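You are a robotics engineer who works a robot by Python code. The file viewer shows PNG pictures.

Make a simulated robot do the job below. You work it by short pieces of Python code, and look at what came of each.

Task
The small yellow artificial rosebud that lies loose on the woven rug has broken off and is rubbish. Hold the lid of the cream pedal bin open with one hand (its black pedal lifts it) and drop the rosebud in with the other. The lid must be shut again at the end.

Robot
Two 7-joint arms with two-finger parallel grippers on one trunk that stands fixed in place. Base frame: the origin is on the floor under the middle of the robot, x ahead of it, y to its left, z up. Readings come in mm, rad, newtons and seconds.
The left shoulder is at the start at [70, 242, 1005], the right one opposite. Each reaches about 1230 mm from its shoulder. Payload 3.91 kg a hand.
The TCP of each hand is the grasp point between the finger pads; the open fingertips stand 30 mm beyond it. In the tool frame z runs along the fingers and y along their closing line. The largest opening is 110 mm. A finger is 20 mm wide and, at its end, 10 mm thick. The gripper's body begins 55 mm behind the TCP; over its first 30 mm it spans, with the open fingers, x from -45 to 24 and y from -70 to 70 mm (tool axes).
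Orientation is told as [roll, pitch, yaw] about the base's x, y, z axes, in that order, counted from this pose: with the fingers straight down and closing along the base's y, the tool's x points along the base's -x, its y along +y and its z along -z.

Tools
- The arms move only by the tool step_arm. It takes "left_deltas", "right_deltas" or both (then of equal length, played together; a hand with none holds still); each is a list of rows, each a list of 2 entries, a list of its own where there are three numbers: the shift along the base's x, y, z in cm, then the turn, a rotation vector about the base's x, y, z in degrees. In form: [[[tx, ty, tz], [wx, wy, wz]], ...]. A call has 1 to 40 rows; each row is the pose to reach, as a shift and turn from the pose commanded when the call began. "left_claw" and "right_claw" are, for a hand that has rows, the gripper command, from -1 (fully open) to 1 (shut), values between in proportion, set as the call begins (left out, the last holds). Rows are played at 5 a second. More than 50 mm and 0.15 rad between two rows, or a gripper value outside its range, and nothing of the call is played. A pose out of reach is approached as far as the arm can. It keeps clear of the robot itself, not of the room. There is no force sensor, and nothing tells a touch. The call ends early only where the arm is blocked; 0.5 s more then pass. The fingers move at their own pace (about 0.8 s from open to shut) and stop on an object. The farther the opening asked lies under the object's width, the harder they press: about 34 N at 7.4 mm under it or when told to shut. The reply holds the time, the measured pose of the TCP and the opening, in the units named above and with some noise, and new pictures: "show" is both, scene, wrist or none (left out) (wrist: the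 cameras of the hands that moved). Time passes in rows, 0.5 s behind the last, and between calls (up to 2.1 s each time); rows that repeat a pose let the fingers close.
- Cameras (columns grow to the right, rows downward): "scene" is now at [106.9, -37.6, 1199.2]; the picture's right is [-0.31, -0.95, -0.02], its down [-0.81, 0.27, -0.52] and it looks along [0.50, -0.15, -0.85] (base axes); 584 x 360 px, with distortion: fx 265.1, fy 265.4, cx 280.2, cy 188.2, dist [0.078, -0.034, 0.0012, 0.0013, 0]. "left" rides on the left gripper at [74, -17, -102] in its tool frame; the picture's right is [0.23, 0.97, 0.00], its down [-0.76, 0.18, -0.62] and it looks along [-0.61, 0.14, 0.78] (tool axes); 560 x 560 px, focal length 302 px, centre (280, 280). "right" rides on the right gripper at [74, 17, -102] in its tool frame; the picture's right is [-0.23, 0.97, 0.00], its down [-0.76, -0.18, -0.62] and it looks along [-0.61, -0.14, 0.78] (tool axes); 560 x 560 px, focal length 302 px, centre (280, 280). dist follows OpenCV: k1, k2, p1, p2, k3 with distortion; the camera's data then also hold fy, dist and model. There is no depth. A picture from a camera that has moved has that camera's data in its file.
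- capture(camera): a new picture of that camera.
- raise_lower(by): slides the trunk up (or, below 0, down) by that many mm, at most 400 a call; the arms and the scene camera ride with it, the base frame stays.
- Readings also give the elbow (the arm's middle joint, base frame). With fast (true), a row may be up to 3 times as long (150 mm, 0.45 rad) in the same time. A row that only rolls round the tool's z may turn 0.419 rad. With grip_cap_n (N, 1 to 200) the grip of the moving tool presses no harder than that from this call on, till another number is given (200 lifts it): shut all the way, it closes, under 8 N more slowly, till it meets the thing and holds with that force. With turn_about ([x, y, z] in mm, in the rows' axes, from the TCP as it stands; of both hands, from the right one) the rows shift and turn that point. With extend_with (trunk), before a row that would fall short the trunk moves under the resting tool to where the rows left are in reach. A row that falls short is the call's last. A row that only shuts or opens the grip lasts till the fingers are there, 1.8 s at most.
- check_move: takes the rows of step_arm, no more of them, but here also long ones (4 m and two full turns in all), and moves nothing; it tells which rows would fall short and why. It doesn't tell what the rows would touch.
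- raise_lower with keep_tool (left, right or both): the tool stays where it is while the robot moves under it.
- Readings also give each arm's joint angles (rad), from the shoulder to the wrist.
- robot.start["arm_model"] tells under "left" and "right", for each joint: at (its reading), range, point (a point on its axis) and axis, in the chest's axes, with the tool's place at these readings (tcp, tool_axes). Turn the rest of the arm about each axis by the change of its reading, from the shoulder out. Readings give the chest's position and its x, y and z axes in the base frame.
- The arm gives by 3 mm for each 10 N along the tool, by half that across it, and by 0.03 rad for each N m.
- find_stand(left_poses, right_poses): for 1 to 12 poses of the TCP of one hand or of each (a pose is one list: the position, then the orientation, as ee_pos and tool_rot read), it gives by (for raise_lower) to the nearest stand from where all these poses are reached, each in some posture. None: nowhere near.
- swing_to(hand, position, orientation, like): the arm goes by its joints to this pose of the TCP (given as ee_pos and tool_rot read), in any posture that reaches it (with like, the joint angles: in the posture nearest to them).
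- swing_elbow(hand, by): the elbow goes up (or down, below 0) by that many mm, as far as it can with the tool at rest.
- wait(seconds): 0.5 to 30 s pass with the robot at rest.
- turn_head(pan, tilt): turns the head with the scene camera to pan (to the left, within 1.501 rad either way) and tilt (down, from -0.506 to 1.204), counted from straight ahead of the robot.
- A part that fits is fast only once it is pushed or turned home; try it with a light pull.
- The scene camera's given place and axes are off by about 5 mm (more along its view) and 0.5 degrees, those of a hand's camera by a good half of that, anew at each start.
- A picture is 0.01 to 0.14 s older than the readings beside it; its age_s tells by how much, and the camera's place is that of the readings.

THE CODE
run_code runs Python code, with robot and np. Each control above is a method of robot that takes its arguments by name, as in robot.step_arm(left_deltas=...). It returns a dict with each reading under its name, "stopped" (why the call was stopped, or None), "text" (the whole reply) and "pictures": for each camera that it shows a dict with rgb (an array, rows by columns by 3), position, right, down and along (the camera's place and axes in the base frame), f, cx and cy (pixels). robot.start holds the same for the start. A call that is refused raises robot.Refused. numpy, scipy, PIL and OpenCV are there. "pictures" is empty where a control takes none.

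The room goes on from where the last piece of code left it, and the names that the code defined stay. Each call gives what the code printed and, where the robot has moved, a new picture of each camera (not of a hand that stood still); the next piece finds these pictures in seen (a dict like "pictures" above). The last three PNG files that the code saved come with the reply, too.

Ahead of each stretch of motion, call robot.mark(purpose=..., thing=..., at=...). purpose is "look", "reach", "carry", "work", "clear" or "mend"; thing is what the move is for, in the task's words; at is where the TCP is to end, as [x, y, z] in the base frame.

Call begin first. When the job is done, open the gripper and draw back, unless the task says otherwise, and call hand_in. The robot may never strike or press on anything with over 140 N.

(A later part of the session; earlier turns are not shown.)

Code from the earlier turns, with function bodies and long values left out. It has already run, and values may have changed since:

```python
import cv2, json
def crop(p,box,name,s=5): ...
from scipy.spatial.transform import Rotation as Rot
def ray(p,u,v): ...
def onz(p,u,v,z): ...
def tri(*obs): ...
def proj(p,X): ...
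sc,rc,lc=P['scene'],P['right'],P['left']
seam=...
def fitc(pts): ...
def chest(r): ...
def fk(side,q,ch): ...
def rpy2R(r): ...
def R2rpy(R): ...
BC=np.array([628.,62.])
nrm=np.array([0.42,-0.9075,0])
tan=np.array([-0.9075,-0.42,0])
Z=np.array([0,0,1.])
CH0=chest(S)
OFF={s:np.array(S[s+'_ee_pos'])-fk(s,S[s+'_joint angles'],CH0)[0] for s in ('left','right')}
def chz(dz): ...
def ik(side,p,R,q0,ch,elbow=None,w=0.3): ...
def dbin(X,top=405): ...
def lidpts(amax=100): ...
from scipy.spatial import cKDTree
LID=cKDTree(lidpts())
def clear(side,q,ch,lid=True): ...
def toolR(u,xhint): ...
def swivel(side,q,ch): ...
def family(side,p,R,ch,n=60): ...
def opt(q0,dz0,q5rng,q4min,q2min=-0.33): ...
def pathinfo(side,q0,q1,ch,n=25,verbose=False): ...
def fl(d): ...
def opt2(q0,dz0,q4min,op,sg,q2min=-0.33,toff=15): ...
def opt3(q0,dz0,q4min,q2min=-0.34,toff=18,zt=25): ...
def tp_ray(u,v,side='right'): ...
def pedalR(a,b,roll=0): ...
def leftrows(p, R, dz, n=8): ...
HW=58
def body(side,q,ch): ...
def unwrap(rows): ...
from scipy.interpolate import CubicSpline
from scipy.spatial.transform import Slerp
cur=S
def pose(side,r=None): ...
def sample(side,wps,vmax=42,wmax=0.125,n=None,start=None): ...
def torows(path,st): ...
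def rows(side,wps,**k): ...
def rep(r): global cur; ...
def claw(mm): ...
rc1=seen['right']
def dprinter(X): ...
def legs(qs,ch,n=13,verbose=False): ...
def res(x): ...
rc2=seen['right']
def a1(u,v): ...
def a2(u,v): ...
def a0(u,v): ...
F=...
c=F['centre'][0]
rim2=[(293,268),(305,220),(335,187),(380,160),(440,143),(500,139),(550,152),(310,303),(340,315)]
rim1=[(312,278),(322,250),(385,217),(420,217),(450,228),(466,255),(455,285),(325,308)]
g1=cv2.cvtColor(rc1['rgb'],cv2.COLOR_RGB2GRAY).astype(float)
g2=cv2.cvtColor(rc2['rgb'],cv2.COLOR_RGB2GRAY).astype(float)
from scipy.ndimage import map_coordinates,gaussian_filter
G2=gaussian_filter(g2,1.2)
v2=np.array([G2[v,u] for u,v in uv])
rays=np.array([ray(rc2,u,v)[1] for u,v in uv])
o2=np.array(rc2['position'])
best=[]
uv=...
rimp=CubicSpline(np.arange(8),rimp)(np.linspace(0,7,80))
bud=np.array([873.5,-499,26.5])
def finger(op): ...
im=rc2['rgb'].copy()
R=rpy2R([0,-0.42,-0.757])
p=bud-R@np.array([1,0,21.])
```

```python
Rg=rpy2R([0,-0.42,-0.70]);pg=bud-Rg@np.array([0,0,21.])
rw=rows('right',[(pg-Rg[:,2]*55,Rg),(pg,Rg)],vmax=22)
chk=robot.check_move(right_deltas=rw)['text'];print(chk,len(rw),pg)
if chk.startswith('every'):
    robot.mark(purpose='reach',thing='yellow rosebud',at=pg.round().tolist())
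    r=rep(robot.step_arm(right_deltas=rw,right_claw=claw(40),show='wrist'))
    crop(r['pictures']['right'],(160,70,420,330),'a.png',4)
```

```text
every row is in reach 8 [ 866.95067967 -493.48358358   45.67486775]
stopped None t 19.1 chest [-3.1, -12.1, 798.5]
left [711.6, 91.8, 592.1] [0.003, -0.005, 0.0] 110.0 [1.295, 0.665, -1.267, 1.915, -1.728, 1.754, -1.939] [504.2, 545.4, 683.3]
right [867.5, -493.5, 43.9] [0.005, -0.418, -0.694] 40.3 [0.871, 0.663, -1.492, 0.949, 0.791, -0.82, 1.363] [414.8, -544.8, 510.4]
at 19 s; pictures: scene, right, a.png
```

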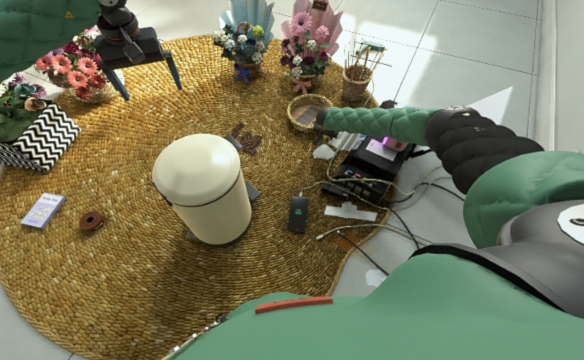

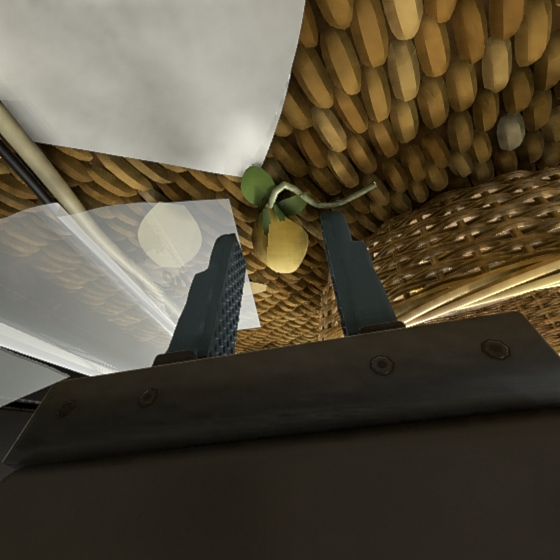

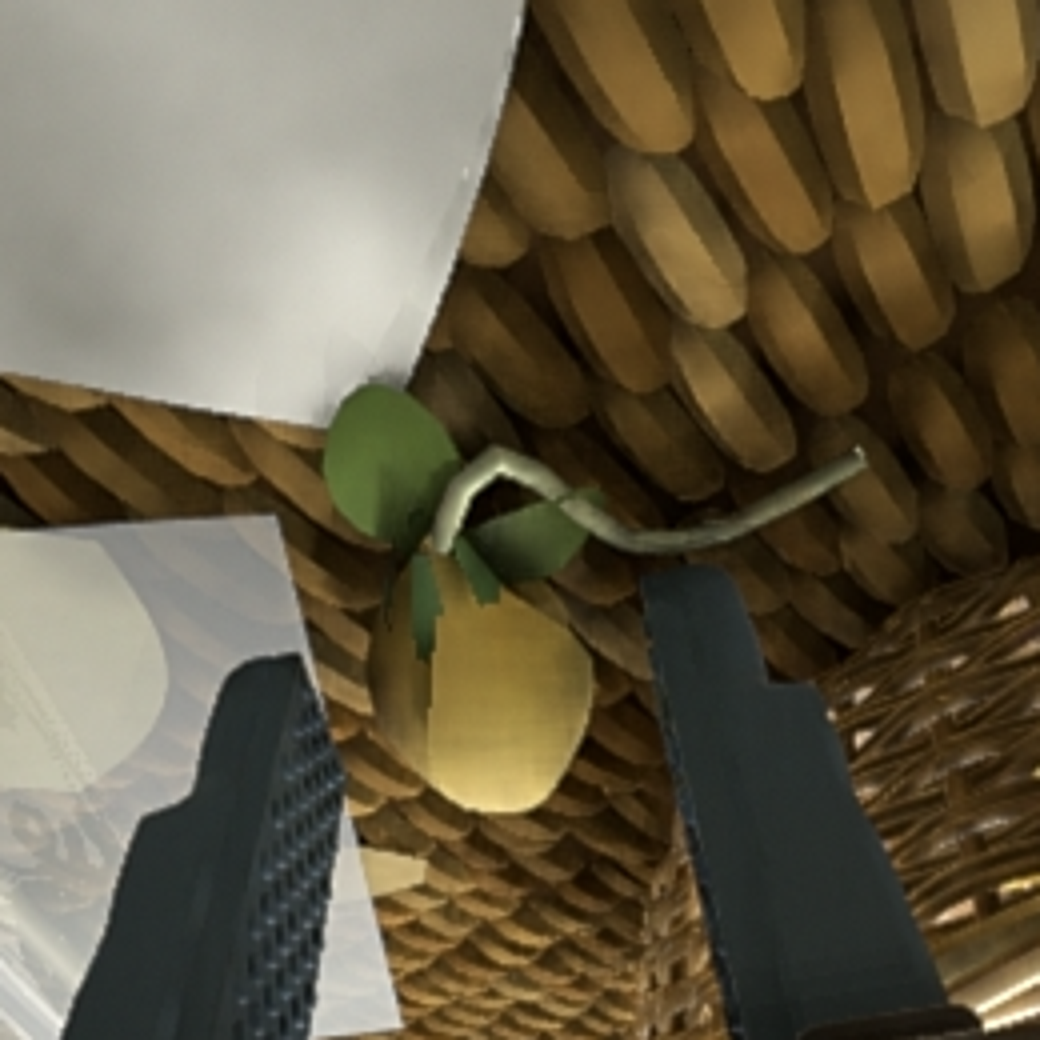

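```python
robot.mark(purpose='reach',thing='yellow rosebud',at=pg.round().tolist())
r=rep(robot.step_arm(right_deltas=[[[0,0,0],[0,0,0]]],right_claw=1,grip_cap_n=14,show='wrist'))
crop(r['pictures']['right'],(160,70,420,330),'a.png',4)
if 12<r['right_opening']<33:
    p,R=pose('right');pl=p-R[:,2]*110
    robot.mark(purpose='carry',thing='yellow rosebud',at=pl.round().tolist())
    r=rep(robot.step_arm(right_deltas=rows('right',[(pl,R)],vmax=28),show='wrist'))
    crop(r['pictures']['right'],(160,70,420,330),'b.png',4)
```

```text
stopped None t 20.8 chest [-3.1, -12.1, 798.5]
left [711.6, 91.8, 592.0] [0.003, -0.005, 0.0] 110.0 [1.295, 0.665, -1.267, 1.915, -1.728, 1.754, -1.939] [504.2, 545.4, 683.3]
right [867.4, -493.3, 44.0] [0.006, -0.423, -0.692] 20.8 [0.871, 0.663, -1.492, 0.953, 0.782, -0.82, 1.37] [417.6, -546.9, 510.6]
stopped None t 22.4 chest [-4.5, -12.0, 797.2]
left [711.6, 91.8, 592.0] [0.003, -0.005, 0.0] 110.0 [1.297, 0.663, -1.267, 1.915, -1.726, 1.754, -1.939] [502.7, 548.0, 687.5]
right [832.8, -464.0, 145.0] [0.001, -0.418, -0.691] 14.0 [0.934, 0.827, -1.497, 1.325, 0.745, -1.016, 1.497] [389.4, -614.7, 562.2]
at 22 s; pictures: scene, right, a.png, b.png
```

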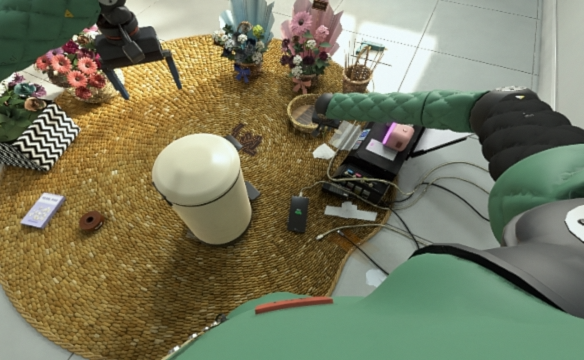

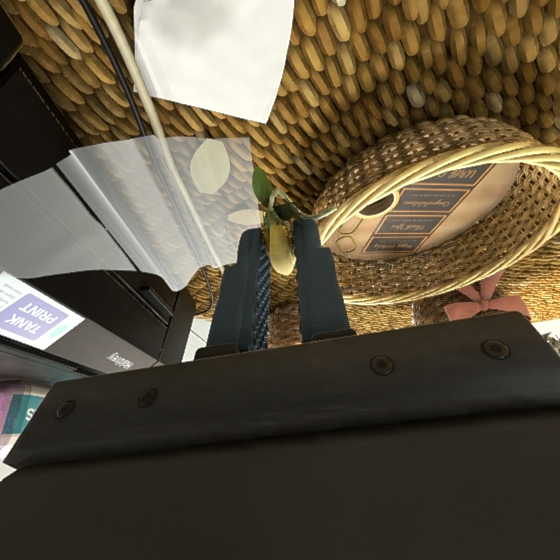

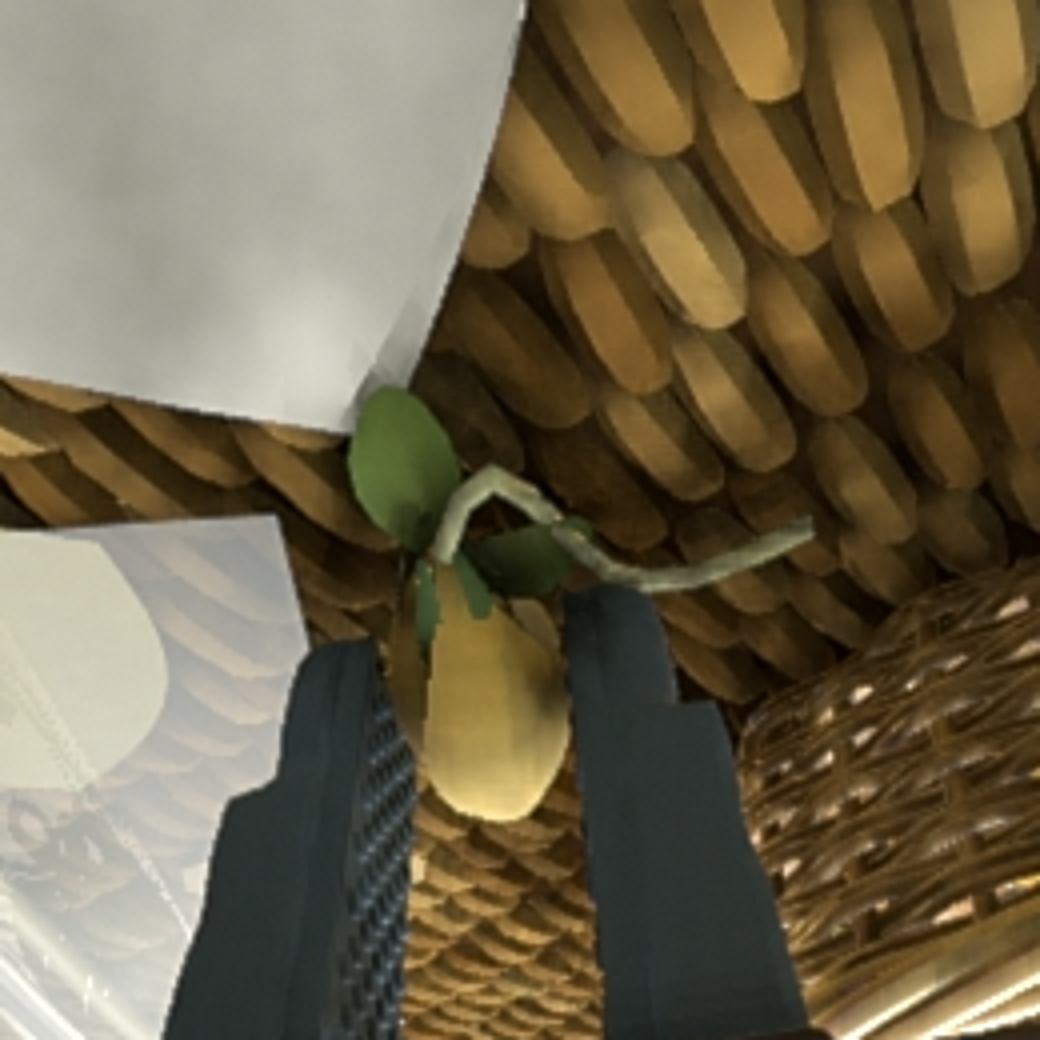

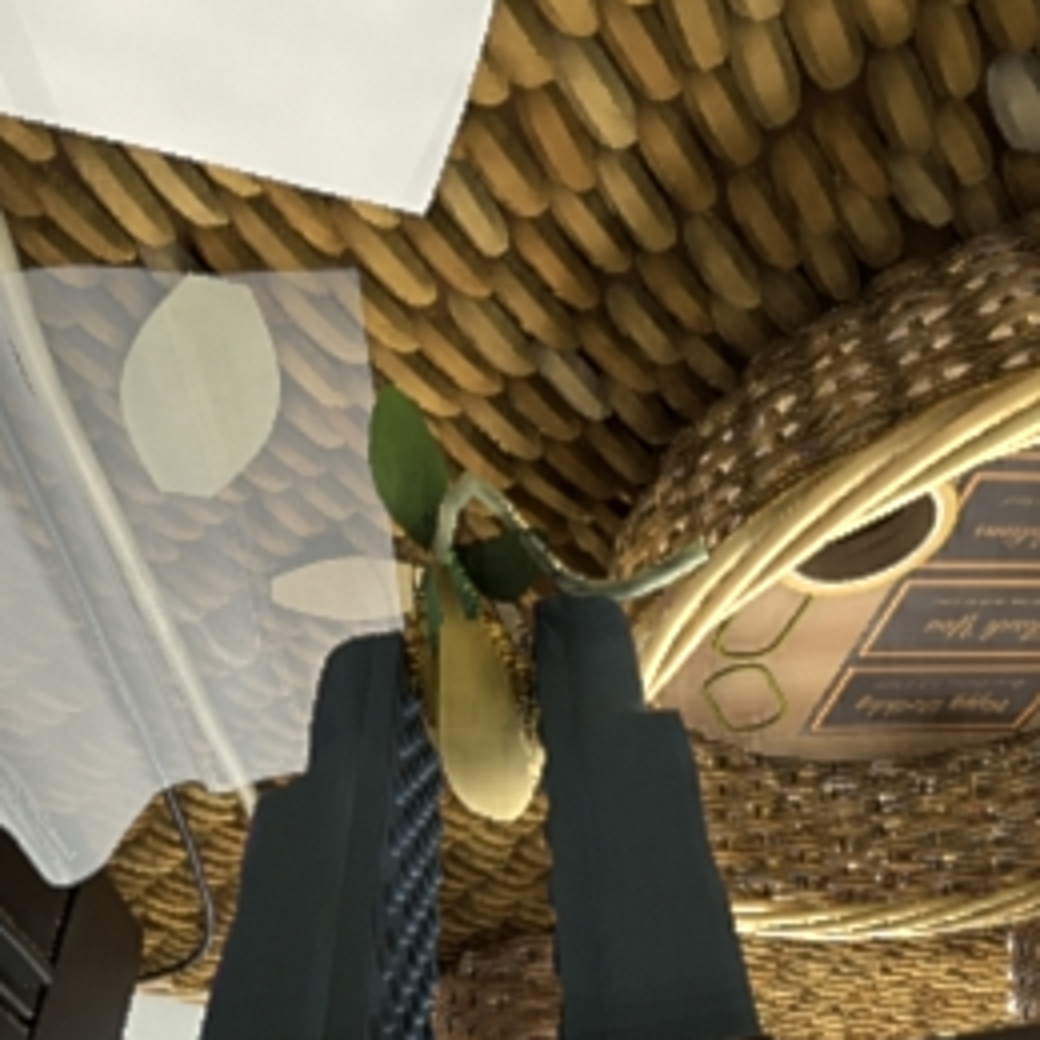

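```python
acc=[robot.capture(camera='scene')['pictures']['scene'] for _ in range(4)]
sc3=dict(acc[-1]);sc3['rgb']=np.mean([a['rgb'] for a in acc],0).astype(np.uint8)
crop(sc3,(145,125,275,255),'a.png',8)
crop(rc,(465,70,525,145),'b.png',12)
print(sc3['position'],cur['chest position'])
```

```text
[111.1 -35.7 988.8] [-4.5, -12.0, 797.2]
at 22 s; pictures: a.png, b.png
```

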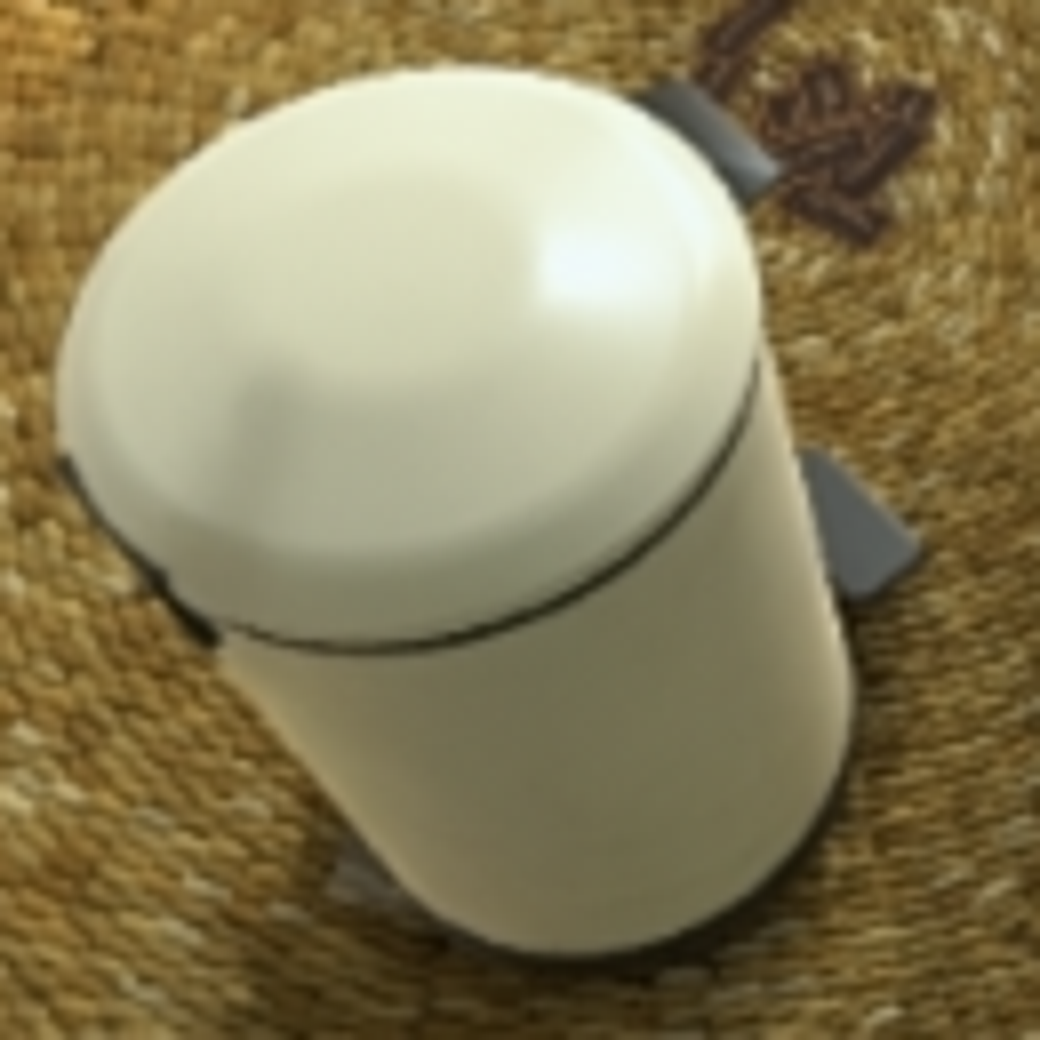

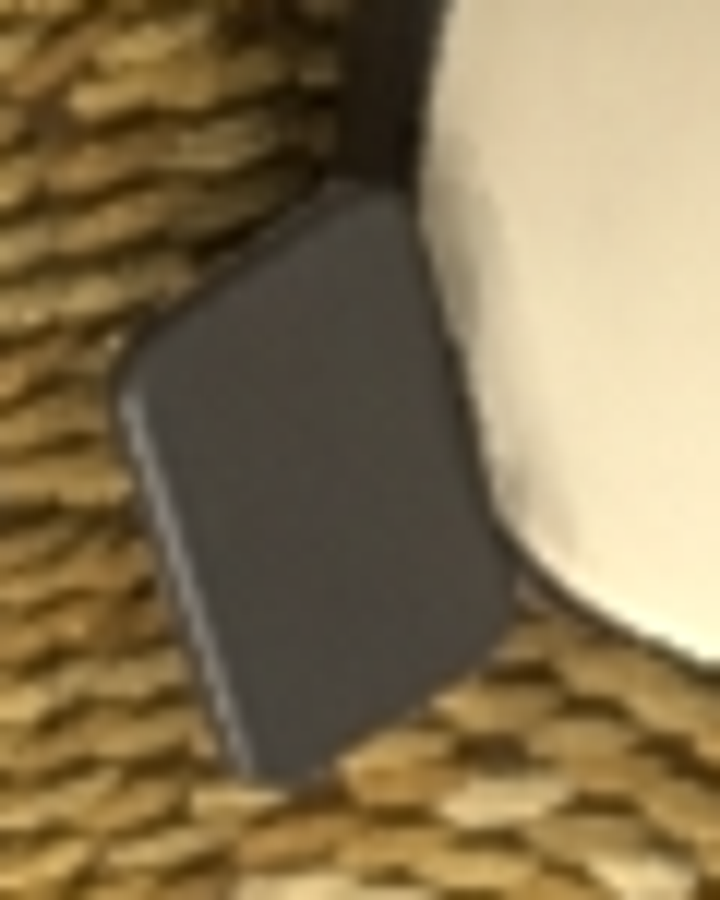

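```python
def s3(u,v): return (sc3,145+u/8-0.5,125+v/8-0.5)
def r0(u,v): return (rc,465+u/12-0.5,70+v/12-0.5)
for n,o in dict(nf=(s3(925,548),r0(120,375)),ff=(s3(825,447),r0(252,790)),nb=(s3(855,605),r0(355,185))).items():
    X,e=tri(*o);d=X-[*BC,0];print(n,X,e,'n,t',round(d@nrm,1),round(d@tan,1))
seam3=[s3(u,v) for u,v in [(240,628),(300,645),(370,651),(450,640),(540,610),(620,565),(690,500),(740,425),(757,370)]]
for z in (340,350,360): print(z,fitc([onz(*o,z) for o in seam3]),fitc([onz(sc,u-.5,v-.5,z) for u,v in seam]))
print(tri(s3(778,172),(lc,60+98/3,35/3)),tri(s3(685,80),(lc,60+215/3,302/3)),tri(s3(62,460),(lc,60+1085/3,100/3)))
print(onz(*s3(360,880),12))
# forearm radii from the picture
pts=fk('right',np.array(cur['right_joint angles']),chest(cur))[2]+OFF['right']
seg=np.array([pts[3]*(1-s)+pts[5]*s for s in np.linspace(0,1,101)])
crop(sc3,(300,70,584,190),'a.png',5)
for uv in [(340,93.5),(340,119),(400,91),(400,124),(440,89.5),(440,127),(465,90),(465,131)]:
    o_,d_=ray(sc3,*uv);dd=np.linalg.norm(np.cross(seg-o_,d_),axis=1);print(uv,dd.argmin(),dd.min().round())
```

```text
nf [ 659.7 -112.3   51.7] [1.8, 1.8] n,t 171.5 44.4
ff [735.5 -78.4  53.1] [1.0, 1.0] n,t 172.6 -38.6
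nb [642.8 -71.   41.5] [3.5, 3.5] n,t 126.9 42.4
340 (array([634. ,  66.8, 125.5]), np.float64(0.8)) (array([637. ,  67.5, 128.4]), np.float64(0.7))
350 (array([625.9,  65.2, 123.6]), np.float64(0.8)) (array([630.9,  66.3, 126.9]), np.float64(0.7))
360 (array([617.9,  63.7, 121.7]), np.float64(0.8)) (array([624.7,  65.1, 125.4]), np.float64(0.7))
(array([656.2, -78.2, 363.9]), [0.4, 0.4]) (array([716.4, -54. , 359.8]), [0.4, 0.4]) (array([607.6, 190.1, 363.9]), [1.3, 1.3])
[592.01682558 195.52367993  12.        ]
(340, 93.5) 90 45.0
(340, 119) 87 36.0
(400, 91) 48 50.0
(400, 124) 45 37.0
(440, 89.5) 28 51.0
(440, 127) 24 37.0
(465, 90) 17 49.0
(465, 131) 13 42.0
at 22 s; pictures: a.png
```

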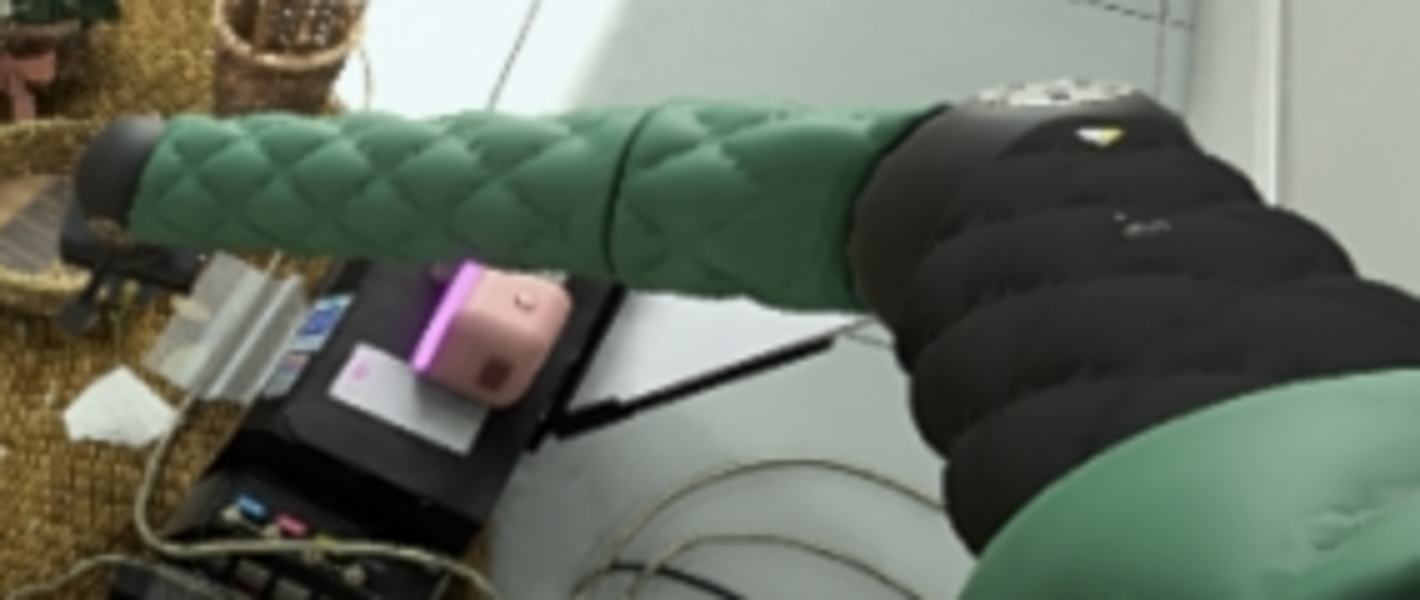

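```python
def body(side,q,ch):
    t,R,pts,_=fk(side,q,ch);t=t+OFF[side];pts=pts+OFF[side]
    sp=[]
    for s in np.linspace(0,1,14): sp.append([*(pts[1]*(1-s)+pts[3]*s),60])
    for s in np.linspace(0,1,5)[1:]: sp.append([*(pts[3]*(1-s)+pts[4]*s),52-6*s])
    for s in np.linspace(0,1,13)[1:]: sp.append([*(pts[4]*(1-s)+pts[5]*s),46-4*s if s<1 else 47])
    sp.append([*pts[6],42])
    cy=-17 if side=='left' else 17
    H=[[x,y,z,0] for x in (-45,24) for y in (-HW,-30,0,30,HW) for z in (-55,-85,-110)]+[[80,cy*1.1,-110,28]]
    for h in H: sp.append([*(t+R@np.array(h[:3])),h[3]])
    return np.array(sp)
chn=chest(cur);dzn=chn[0][2]-CH0[0][2]
def chz(dz): return (chn[0]+[0,0,dz-dzn],chn[1])
OFF['left']=np.array(cur['left_ee_pos'])-fk('left',np.array(cur['left_joint angles']),chn)[0];print(OFF,dzn)
tp0=np.array([*BC,27])+nrm*157+tan*22
def mkR(a,b,roll): return pedalR(a,b,roll)
def lrows(p,R,dzp,pos_yaw=False):
    p0,Rs=pose('left');pt=p+[0,0,dzn-dzp]
    u=-R[:,2];ax=np.cross(Z,u);tv=ax/np.linalg.norm(ax)*np.arccos(u[2])
    Ry=Rot.from_rotvec(-tv).as_matrix()@R@Rs.T;yaw=np.arctan2(Ry[1,0],Ry[0,0])
    if pos_yaw: yaw%=2*np.pi
    out=[]
    for s in np.linspace(0,1,9)[1:]:
        Rr=Rot.from_rotvec(tv*s)*Rot.from_rotvec([0,0,yaw*s]);d=(pt-p0)*np.array([s,min(1,s*1.6),s*s])
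        out.append([(d/10).tolist(),Rr.as_rotvec(degrees=True).tolist()])
    return unwrap(out)
for a,b,roll in ((0.2,0.76,-90),(0.25,0.75,-90),(0.15,0.78,-90),(0.2,0.76,90),(0.25,0.82,0),(0.18,0.83,0)):
    R=mkR(a,b,roll);p=tp0-R[:,2]*28
    print('---',a,b,roll,R[:,0].round(2))
    for dz in range(-20,-120,-8):
        txt=robot.check_move(left_deltas=lrows(p,R,dz,roll==0))['text']
        if txt.startswith('every'):
            q,e=ik('left',p,R,np.array([0.7,-0.26,-2.2,0.5,-2.7,1.25,2.44 if roll==0 else (-2.3 if R[1,0]>0 else 0.5)]),chz(dz))
            print(dz,round(e,1),q.round(2),fl(clear('left',q,chz(dz))),body('left',q,chz(dz))[-1].round());break
    else: print(txt)
```

```text
{'left': array([ -6.49248737, -10.50909794,   8.49939854]), 'right': array([-6.38644411, -7.99681517, -0.44037366])} -209.5999999999999
--- 0.2 0.76 -90 [-0.64  0.77  0.  ]
-44 0.0 [ 0.67 -0.27 -2.23  0.43 -2.74  1.19 -2.3 ] {'arm': 24.0, 'hand': 26.0, 'lid': 24.0, 'floor': 33.0} [ 531. -105.   98.   28.]
--- 0.25 0.75 -90 [-0.69  0.73  0.  ]
-60 0.0 [ 0.7  -0.26 -2.2   0.49 -2.71  1.26 -2.28] {'arm': 14.0, 'hand': 29.0, 'lid': 15.0, 'floor': 32.0} [ 531. -114.   97.   28.]
--- 0.15 0.78 -90 [-0.58  0.81  0.  ]
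-36 0.0 [ 0.66 -0.27 -2.26  0.42 -2.77  1.15 -2.3 ] {'arm': 28.0, 'hand': 24.0, 'lid': 29.0, 'floor': 31.0} [529. -95.  96.  28.]
--- 0.2 0.76 90 [ 0.64 -0.77  0.  ]
-44 0.0 [ 0.67 -0.27 -2.19  0.43 -2.77  1.19  0.83] {'arm': 25.0, 'hand': 10.0, 'lid': 25.0, 'floor': 33.0} [ 650. -213.  127.   28.]
--- 0.25 0.82 0 [0.38 0.34 0.86]
-76 0.0 [ 0.69 -0.28 -2.26  0.48 -2.76  1.34  2.47] {'arm': 24.0, 'hand': 26.0, 'lid': 24.0, 'floor': 31.0} [ 604. -127.  167.   28.]
--- 0.18 0.83 0 [0.42 0.32 0.85]
-60 0.0 [ 0.68 -0.27 -2.29  0.47 -2.79  1.27  2.46] {'arm': 27.0, 'hand': 19.0, 'lid': 27.0, 'floor': 33.0} [ 603. -120.  168.   28.]
at 22 s; pictures: scene
```

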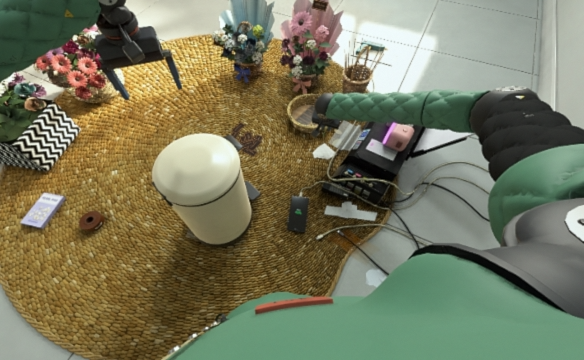

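```python
Rp=mkR(0.17,0.77,-90);pp=tp0-Rp[:,2]*28
DZP=-42;H=62;UP=DZP+H-dzn;print('up',UP)
chu=chz(DZP+H)
p0,Rs=pose('left');st=(p0+[0,0,UP],Rs)
ppL=pp+[0,0,H];u=-Rp[:,2]
sl=Slerp([0,1],Rot.from_matrix([Rs,Rp]))
wL=[(np.array([625,-105,640.]),sl(0.45).as_matrix()),(np.array([570,-185,400.]),sl(0.85).as_matrix()),(ppL+u*100+[0,-5,45],Rp),(ppL,Rp)]
pathL,_=sample('left',wL,start=st)
rwL=torows(pathL,st);print(len(rwL),robot.check_move(left_deltas=rwL)['text'])
q=np.array(cur['left_joint angles'])
for i,(p,R) in enumerate(pathL):
    q,e=ik('left',p,R,q,chu,w=1)
    b=body('left',q,chu);tipc=dbin(p+R[:,2]*30)[0]
    alt=[]
    if i%2==0 or i>len(pathL)-5:
        for el in ([600,300,1000],[500,500,600],[300,400,300]):
            qa,ea=ik('left',p,R,q,chu,np.array(el));alt.append((round(swivel('left',qa,chu)),float(clear('left',qa,chu)['arm'])))
    print(i,p.round(),round(e,1),q.round(2),round(swivel('left',q,chu)),fl(clear('left',q,chu)),round(tipc),alt)
```

```text
up 229.5999999999999
23 left hand would fall short: row 23 (row 23: the arm would meet the robot's body; short by 4.0 mm and 0.0 rad; another posture of the arm reaches the last pose; with extend_with the robot looks for a place from which the rows are in reach)
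0 [705.  76. 810.] 0.0 [ 1.3   0.63 -1.3   1.93 -1.77  1.77 -1.93] 104 {'arm': 498.0, 'hand': 458.0, 'lid': 243.0, 'floor': 860.0} 375 [(90, 498.0), (116, 464.0), (116, 464.0)]
1 [693.  45. 787.] 0.0 [ 1.3   0.58 -1.35  1.94 -1.83  1.78 -1.92] 103 {'arm': 474.0, 'hand': 431.0, 'lid': 226.0, 'floor': 836.0} 352 []
2 [680.  15. 763.] 0.0 [ 1.29  0.52 -1.4   1.94 -1.89  1.79 -1.91] 102 {'arm': 450.0, 'hand': 403.0, 'lid': 211.0, 'floor': 808.0} 328 [(82, 450.0), (113, 426.0), (113, 426.0)]
3 [668. -14. 738.] 0.0 [ 1.29  0.46 -1.46  1.93 -1.96  1.81 -1.91] 101 {'arm': 423.0, 'hand': 374.0, 'lid': 196.0, 'floor': 779.0} 304 []
4 [655. -42. 713.] 0.0 [ 1.28  0.4  -1.52  1.92 -2.01  1.82 -1.91] 100 {'arm': 396.0, 'hand': 346.0, 'lid': 185.0, 'floor': 749.0} 279 [(78, 396.0), (110, 391.0), (110, 391.0)]
5 [643. -69. 685.] 0.0 [ 1.27  0.34 -1.57  1.9  -2.07  1.83 -1.91] 99 {'arm': 368.0, 'hand': 319.0, 'lid': 170.0, 'floor': 717.0} 252 []
6 [631. -93. 656.] 0.0 [ 1.26  0.28 -1.63  1.87 -2.13  1.84 -1.92] 98 {'arm': 341.0, 'hand': 293.0, 'lid': 158.0, 'floor': 683.0} 224 [(76, 341.0), (107, 341.0), (107, 341.0)]
7 [ 619. -115.  625.] 0.0 [ 1.25  0.22 -1.7   1.84 -2.18  1.84 -1.93] 97 {'arm': 314.0, 'hand': 269.0, 'lid': 150.0, 'floor': 647.0} 197 []
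8 [ 608. -134.  591.] 0.0 [ 1.23  0.16 -1.76  1.79 -2.24  1.84 -1.94] 96 {'arm': 288.0, 'hand': 245.0, 'lid': 131.0, 'floor': 609.0} 171 [(74, 288.0), (106, 288.0), (106, 288.0)]
9 [ 597. -151.  555.] 0.0 [ 1.21  0.11 -1.82  1.75 -2.29  1.84 -1.95] 95 {'arm': 263.0, 'hand': 222.0, 'lid': 112.0, 'floor': 569.0} 146 []
10 [ 588. -164.  518.] 0.0 [ 1.19  0.06 -1.89  1.69 -2.34  1.83 -1.97] 93 {'arm': 240.0, 'hand': 199.0, 'lid': 94.0, 'floor': 528.0} 126 [(73, 240.0), (107, 240.0), (107, 240.0)]
11 [ 580. -175.  480.] 0.0 [ 1.17  0.01 -1.95  1.63 -2.39  1.81 -2.  ] 92 {'arm': 219.0, 'hand': 176.0, 'lid': 78.0, 'floor': 485.0} 112 []
12 [ 574. -182.  440.] 0.0 [ 1.14 -0.04 -2.02  1.56 -2.43  1.79 -2.02] 90 {'arm': 201.0, 'hand': 153.0, 'lid': 63.0, 'floor': 441.0} 108 [(72, 201.0), (114, 170.0), (114, 170.0)]
13 [ 570. -185.  399.] 0.0 [ 1.1  -0.08 -2.09  1.48 -2.48  1.77 -2.05] 89 {'arm': 184.0, 'hand': 133.0, 'lid': 55.0, 'floor': 396.0} 111 []
14 [ 569. -185.  358.] 0.0 [ 1.06 -0.11 -2.14  1.4  -2.52  1.73 -2.06] 88 {'arm': 157.0, 'hand': 118.0, 'lid': 45.0, 'floor': 353.0} 111 [(70, 175.0), (107, 128.0), (107, 128.0)]
15 [ 571. -181.  318.] 0.0 [ 1.02 -0.13 -2.18  1.31 -2.55  1.68 -2.08] 87 {'arm': 131.0, 'hand': 111.0, 'lid': 41.0, 'floor': 311.0} 107 []
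16 [ 576. -175.  278.] 0.0 [ 0.98 -0.15 -2.23  1.21 -2.58  1.63 -2.1 ] 85 {'arm': 105.0, 'hand': 105.0, 'lid': 30.0, 'floor': 269.0} 99 [(68, 131.0), (100, 87.0), (100, 87.0)]
17 [ 584. -165.  240.] 0.0 [ 0.93 -0.17 -2.27  1.1  -2.61  1.57 -2.13] 84 {'arm': 82.0, 'hand': 95.0, 'lid': 22.0, 'floor': 229.0} 88 []
18 [ 597. -153.  204.] 0.0 [ 0.89 -0.19 -2.3   0.99 -2.64  1.5  -2.16] 82 {'arm': 62.0, 'hand': 81.0, 'lid': 16.0, 'floor': 192.0} 75 [(68, 79.0), (93, 51.0), (93, 51.0)]
19 [ 614. -138.  171.] 0.0 [ 0.84 -0.2  -2.32  0.86 -2.65  1.42 -2.18] 81 {'arm': 42.0, 'hand': 63.0, 'lid': 12.0, 'floor': 159.0} 60 [(68, 56.0), (91, 36.0), (91, 36.0)]
20 [ 633. -122.  140.] 0.0 [ 0.78 -0.23 -2.33  0.71 -2.66  1.32 -2.21] 79 {'arm': 28.0, 'hand': 44.0, 'lid': 12.0, 'floor': 128.0} 45 [(68, 36.0), (89, 25.0), (89, 25.0)]
21 [ 649. -109.  117.] 0.0 [ 0.73 -0.25 -2.34  0.55 -2.67  1.23 -2.25] 78 {'arm': 25.0, 'hand': 31.0, 'lid': 17.0, 'floor': 105.0} 36 [(68, 29.0), (87, 23.0), (87, 23.0)]
22 [ 656. -103.  106.] 0.0 [ 0.7  -0.28 -2.34  0.46 -2.67  1.17 -2.27] 78 {'arm': 27.0, 'hand': 25.0, 'lid': 25.0, 'floor': 94.0} 32 [(68, 30.0), (87, 26.0), (87, 26.0)]
at 22 s; pictures: scene
```

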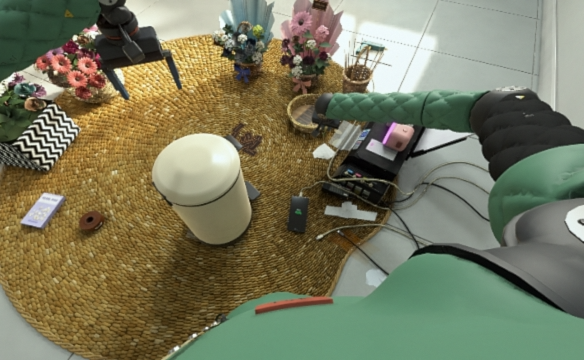

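```python
robot.mark(purpose='carry',thing='yellow rosebud',at=[833,-464,370])
rep(robot.raise_lower(by=225,keep_tool='left'))
chn=chest(cur);dzn=chn[0][2]-CH0[0][2]
OFF['left']=np.array(cur['left_ee_pos'])-fk('left',np.array(cur['left_joint angles']),chn)[0];print(OFF,dzn)
print('elbow model-reading',fk('left',np.array(cur['left_joint angles']),chn)[2][3]+OFF['left']-np.array(cur['left_elbow']))
DZP=-47;H=dzn-DZP;ppL=pp+[0,0,H]
sl=Slerp([0,1],Rot.from_matrix([pose('left')[1],Rp]))
pstop=ppL+u*55+[0,-3,25]
wL=[(np.array([615,-115,510.]),sl(0.45).as_matrix()),(np.array([570,-180,335.]),sl(0.88).as_matrix()),(pstop,Rp)]
pathL,stL=sample('left',wL)
Rw=rpy2R([0.15,0.1,-0.1]);pw=np.array([790,-300,520.])
pathR,stR=sample('right',[(pw,Rw)],n=len(pathL))
rwL=torows(pathL,stL);rwR=torows(pathR,stR)
print(len(rwL),robot.check_move(left_deltas=rwL,right_deltas=rwR)['text'])
print(robot.check_move(left_deltas=torows(pathL+[(ppL,Rp)],stL))['text'])
q=np.array(cur['left_joint angles']);qr=np.array(cur['right_joint angles'])
for i,((p,R),(p2,R2)) in enumerate(zip(pathL,pathR)):
    q,e=ik('left',p,R,q,chn,w=1);qr,e2=ik('right',p2,R2,qr,chn,w=1)
    bl,br=body('left',q,chn),body('right',qr,chn)
    dd=(np.linalg.norm(bl[:,None,:3]-br[None,:,:3],axis=2)-bl[:,None,3]-br[None,:,3]).min()
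    print(i,p.round(),q.round(2),fl(clear('left',q,chn)),round(dbin(p+R[:,2]*30)[0]),'arms',round(dd),qr.round(1))
```

```text
stopped None t 26.3 chest [-5.7, -14.8, 1020.9]
left [712.4, 93.4, 591.7] [0.003, -0.005, 0.0] 110.0 [1.079, 0.648, -1.403, 1.803, -1.972, 1.517, -2.011] [470.3, 539.9, 811.2]
right [832.2, -464.8, 370.3] [0.003, -0.417, -0.691] 13.6 [0.937, 0.824, -1.503, 1.323, 0.747, -1.016, 1.501] [391.5, -611.4, 785.8]
{'left': array([-4.04317987, -7.46368884,  9.86961279]), 'right': array([-6.38644411, -7.99681517, -0.44037366])} 14.100000000000023
elbow model-reading [ 0.30575417 -8.0951373   7.9531587 ]
17 every row is in reach
every row is in reach
0 [704.  74. 588.] [ 1.09  0.61 -1.43  1.82 -2.02  1.55 -1.99] {'arm': 276.0, 'hand': 236.0, 'lid': 46.0, 'floor': 641.0} 153 arms 366 [ 0.9  0.8 -1.5  1.3  0.8 -1.   1.5]
1 [688.  36. 581.] [ 1.1   0.55 -1.48  1.82 -2.08  1.59 -1.96] {'arm': 269.0, 'hand': 224.0, 'lid': 37.0, 'floor': 629.0} 146 arms 341 [ 1.   0.8 -1.5  1.4  0.8 -1.   1.4]
2 [672.  -0. 572.] [ 1.11  0.48 -1.53  1.82 -2.14  1.63 -1.95] {'arm': 258.0, 'hand': 211.0, 'lid': 42.0, 'floor': 616.0} 138 arms 296 [ 1.   0.8 -1.5  1.4  0.9 -1.   1.4]
3 [656. -36. 561.] [ 1.11  0.4  -1.58  1.81 -2.19  1.68 -1.93] {'arm': 245.0, 'hand': 197.0, 'lid': 51.0, 'floor': 599.0} 127 arms 249 [ 1.   0.8 -1.5  1.4  0.9 -1.   1.3]
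4 [640. -68. 546.] [ 1.12  0.33 -1.63  1.79 -2.24  1.71 -1.93] {'arm': 230.0, 'hand': 187.0, 'lid': 51.0, 'floor': 579.0} 112 arms 204 [ 1.   0.8 -1.5  1.4  1.  -1.1  1.3]
5 [625. -98. 526.] [ 1.11  0.26 -1.69  1.75 -2.29  1.74 -1.94] {'arm': 216.0, 'hand': 175.0, 'lid': 66.0, 'floor': 554.0} 96 arms 167 [ 1.   0.9 -1.5  1.4  1.  -1.1  1.2]
6 [ 609. -124.  500.] [ 1.1   0.19 -1.75  1.71 -2.34  1.76 -1.95] {'arm': 202.0, 'hand': 161.0, 'lid': 51.0, 'floor': 522.0} 84 arms 146 [ 1.   0.9 -1.5  1.4  1.1 -1.1  1.2]
7 [ 595. -146.  468.] [ 1.09  0.12 -1.83  1.65 -2.4   1.77 -1.97] {'arm': 188.0, 'hand': 144.0, 'lid': 37.0, 'floor': 484.0} 80 arms 144 [ 1.   0.9 -1.5  1.5  1.1 -1.1  1.1]
8 [ 583. -162.  432.] [ 1.07  0.05 -1.9   1.58 -2.45  1.77 -2.  ] {'arm': 178.0, 'hand': 128.0, 'lid': 30.0, 'floor': 441.0} 88 arms 152 [ 1.   0.9 -1.5  1.5  1.1 -1.1  1.1]
9 [ 574. -174.  393.] [ 1.05 -0.01 -1.98  1.5  -2.51  1.76 -2.04] {'arm': 168.0, 'hand': 115.0, 'lid': 24.0, 'floor': 396.0} 100 arms 155 [ 1.   0.9 -1.5  1.5  1.2 -1.1  1. ]
10 [ 570. -179.  353.] [ 1.02 -0.06 -2.06  1.41 -2.56  1.74 -2.08] {'arm': 144.0, 'hand': 109.0, 'lid': 25.0, 'floor': 351.0} 105 arms 175 [ 1.   0.8 -1.5  1.5  1.2 -1.2  1. ]
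11 [ 572. -179.  314.] [ 0.99 -0.1  -2.12  1.32 -2.6   1.7  -2.11] {'arm': 120.0, 'hand': 108.0, 'lid': 27.0, 'floor': 308.0} 104 arms 205 [ 1.1  0.8 -1.5  1.5  1.3 -1.2  0.9]
12 [ 579. -173.  276.] [ 0.95 -0.12 -2.16  1.22 -2.63  1.64 -2.13] {'arm': 96.0, 'hand': 101.0, 'lid': 16.0, 'floor': 269.0} 97 arms 237 [ 1.1  0.8 -1.5  1.5  1.3 -1.2  0.9]
13 [ 590. -162.  239.] [ 0.91 -0.14 -2.19  1.12 -2.66  1.58 -2.15] {'arm': 73.0, 'hand': 89.0, 'lid': 9.0, 'floor': 231.0} 85 arms 257 [ 1.1  0.8 -1.4  1.5  1.3 -1.2  0.9]
14 [ 604. -149.  203.] [ 0.87 -0.16 -2.23  1.   -2.68  1.51 -2.18] {'arm': 51.0, 'hand': 74.0, 'lid': 1.0, 'floor': 193.0} 71 arms 279 [ 1.1  0.8 -1.4  1.5  1.4 -1.3  0.8]
15 [ 616. -138.  177.] [ 0.84 -0.17 -2.25  0.9  -2.7   1.45 -2.2 ] {'arm': 36.0, 'hand': 62.0, 'lid': 1.0, 'floor': 165.0} 59 arms 297 [ 1.1  0.8 -1.4  1.5  1.4 -1.3  0.8]
16 [ 622. -132.  164.] [ 0.82 -0.18 -2.26  0.85 -2.71  1.41 -2.21] {'arm': 31.0, 'hand': 56.0, 'lid': 4.0, 'floor': 152.0} 54 arms 305 [ 1.1  0.8 -1.4  1.5  1.4 -1.3  0.8]
at 26 s; pictures: scene, right
```

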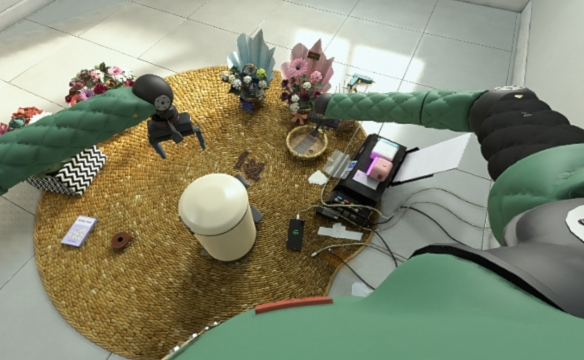

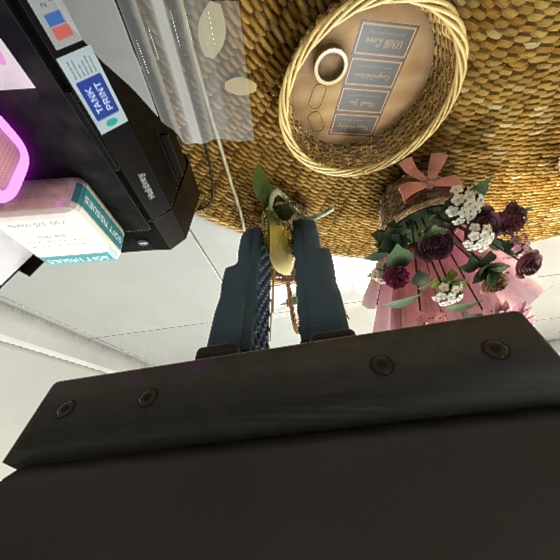

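```python
pstop=ppL+u*62+[0,-10,22]
wL[-1]=(pstop,Rp)
pathL,stL=sample('left',wL);pathR,stR=sample('right',[(pw,Rw)],n=len(pathL))
rwL=torows(pathL,stL);rwR=torows(pathR,stR)
chk=robot.check_move(left_deltas=rwL,right_deltas=rwR)['text'];print(chk)
def truearm(r=None):
    r=r or cur;p,R=pose('left',r);w=p-R[:,2]*190;e=np.array(r['left_elbow'],float)
    pts=fk('left',np.array(r['left_joint angles']),chest(r))[2]
    m=pts[4]+(e-pts[3])*0.7+(w-pts[5])*0.3
    seg=np.array([e*(1-s)+m*s for s in np.linspace(0,1,8)]+[m*(1-s)+w*s for s in np.linspace(0,1,25)])
    d=dbin(seg,385)-46;dl=LID.query(seg)[0]-46
    print('forearm to bin',d.min().round(),'at',seg[d.argmin()].round(),'to lid sweep',dl.min().round(),'at',seg[dl.argmin()].round())
if chk.startswith('every'):
    robot.mark(purpose='reach',thing='black pedal of the cream pedal bin',at=pstop.round().tolist())
    rep(robot.step_arm(left_deltas=rwL,right_deltas=rwR,left_claw=1));truearm()
```

```text
every row is in reach
stopped None t 30.9 chest [-5.1, -20.7, 1023.0]
left [617.6, -143.9, 165.4] [0.906, 0.006, -0.916] 0.2 [0.852, -0.223, -2.339, 0.859, -2.609, 1.396, -2.171] [444.2, 93.4, 657.4]
right [789.5, -302.6, 518.8] [0.147, 0.099, -0.107] 13.6 [1.077, 0.812, -1.435, 1.517, 1.407, -1.306, 0.794] [424.3, -609.3, 838.3]
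forearm to bin 50.0 at [491. -91. 438.] to lid sweep 8.0 at [485.  -4. 532.]
at 31 s; pictures: scene, right, left
```

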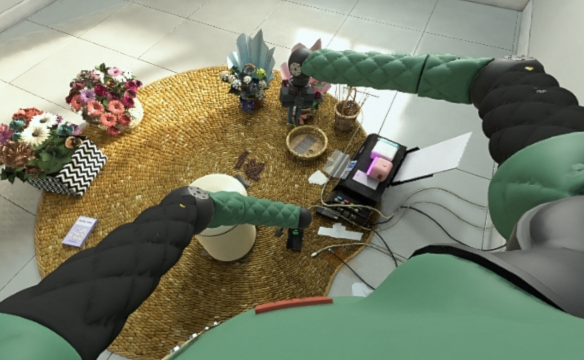

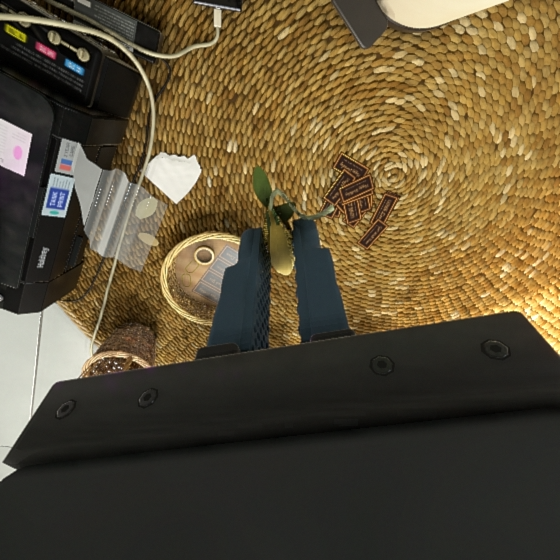

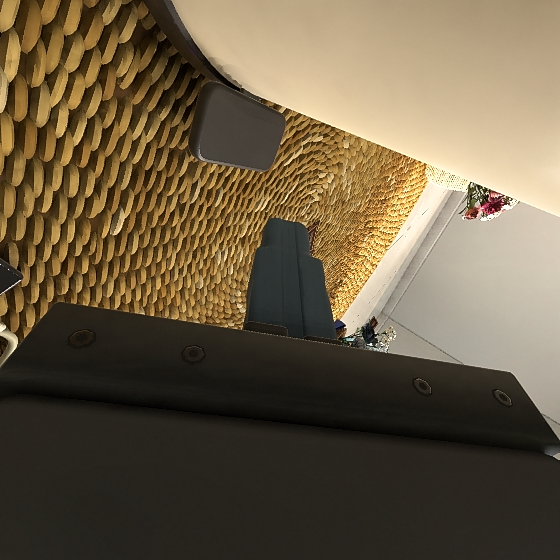

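```python
P4=dict(seen);lc4=seen['left'];rc4=seen['right']
im=lc4['rgb'].copy()
B=np.array([*BC,0])
cor=np.array([B+nrm*n+tan*t+Z*52 for n,t in ((127,44),(172,44),(172,-39),(127,-39))])
print(proj(lc4,cor).round(1),proj(rc4,cor).round(1))
crop(lc4,(170,60,310,200),'a.png',7);crop(rc4,(320,0,420,60),'b.png',9)
print(lc4['position'])
```

```text
[[214.7  86.6]
 [198.  159.4]
 [267.3 170.4]
 [284.9 117.8]] [[356.9 -32.9]
 [332.9  -3.5]
 [365.7  47.7]
 [388.7  22.1]]
[ 501.2 -140.3  215.5]
at 31 s; pictures: a.png, b.png
```

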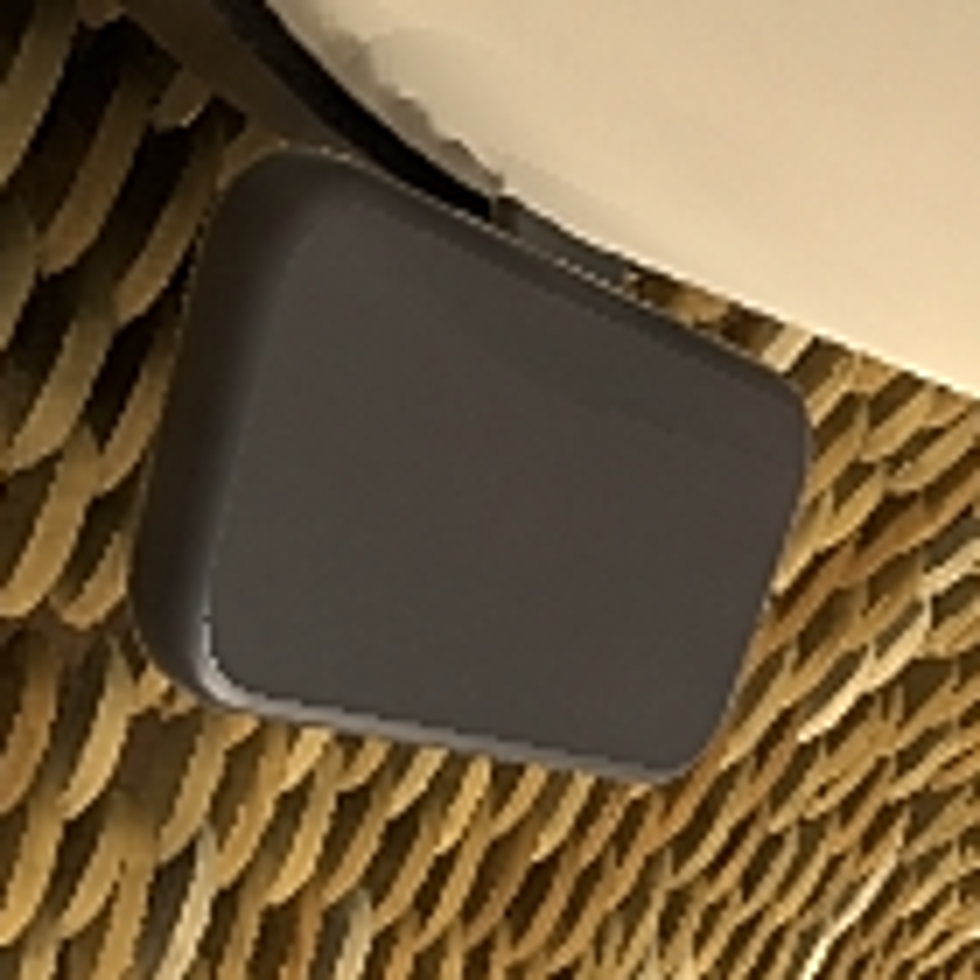

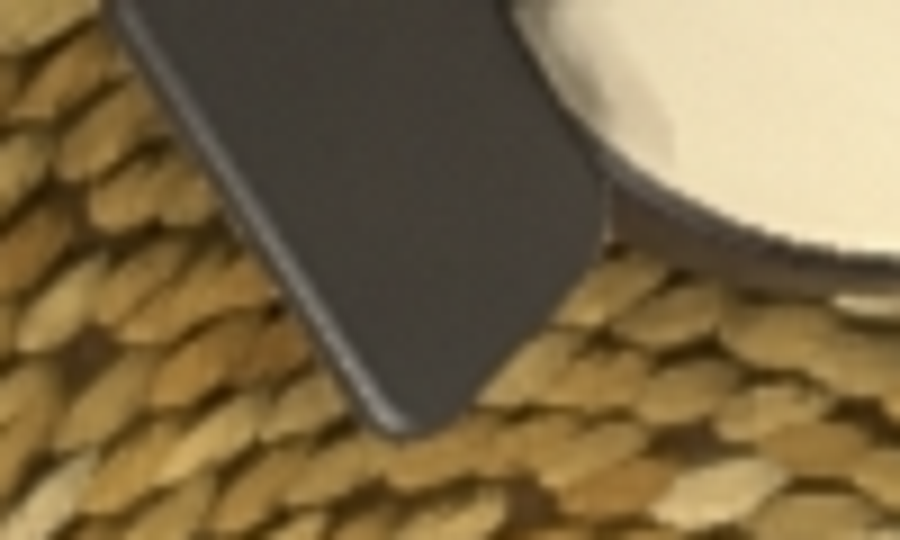

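```python
p,R=pose('left')
rwL=rows('left',[(ppL,Rp)],vmax=25)
chk=robot.check_move(left_deltas=rwL)['text'];print(chk,ppL)
def tipinfo():
    p,R=pose('left');t=p+R[:,2]*28;d=t-B;print('tip n,t,z',round(d@nrm,1),round(d@tan,1),round(t[2],1))
if chk.startswith('every'):
    robot.mark(purpose='reach',thing='black pedal of the cream pedal bin',at=ppL.round().tolist())
    rep(robot.step_arm(left_deltas=rwL));truearm();tipinfo()
    c2=dict(cur);c2['left_ee_pos']=np.array(cur['left_ee_pos'])-[0,0,55];c2['left_elbow']=np.array(cur['left_elbow'])-[0,0,55];c2['chest position']=np.array(cur['chest position'])-[0,0,55]
    truearm(c2)
```

```text
every row is in reach [ 656.40826106 -103.09258193  105.31966511]
stopped None t 32.6 chest [-5.1, -20.9, 1023.0]
left [656.3, -103.2, 102.9] [0.905, -0.003, -0.925] 0.2 [0.731, -0.264, -2.377, 0.531, -2.627, 1.183, -2.234] [394.7, 79.4, 619.6]
right [789.5, -302.6, 518.9] [0.147, 0.097, -0.107] 13.6 [1.077, 0.812, -1.435, 1.517, 1.407, -1.307, 0.794] [424.3, -609.3, 838.3]
forearm to bin 17.0 at [487. -62. 400.] to lid sweep 8.0 at [463.   4. 490.]
tip n,t,z 157.2 22.2 85.6
forearm to bin 6.0 at [475. -29. 390.] to lid sweep 3.0 at [463.   4. 435.]
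at 33 s; pictures: scene, left
```

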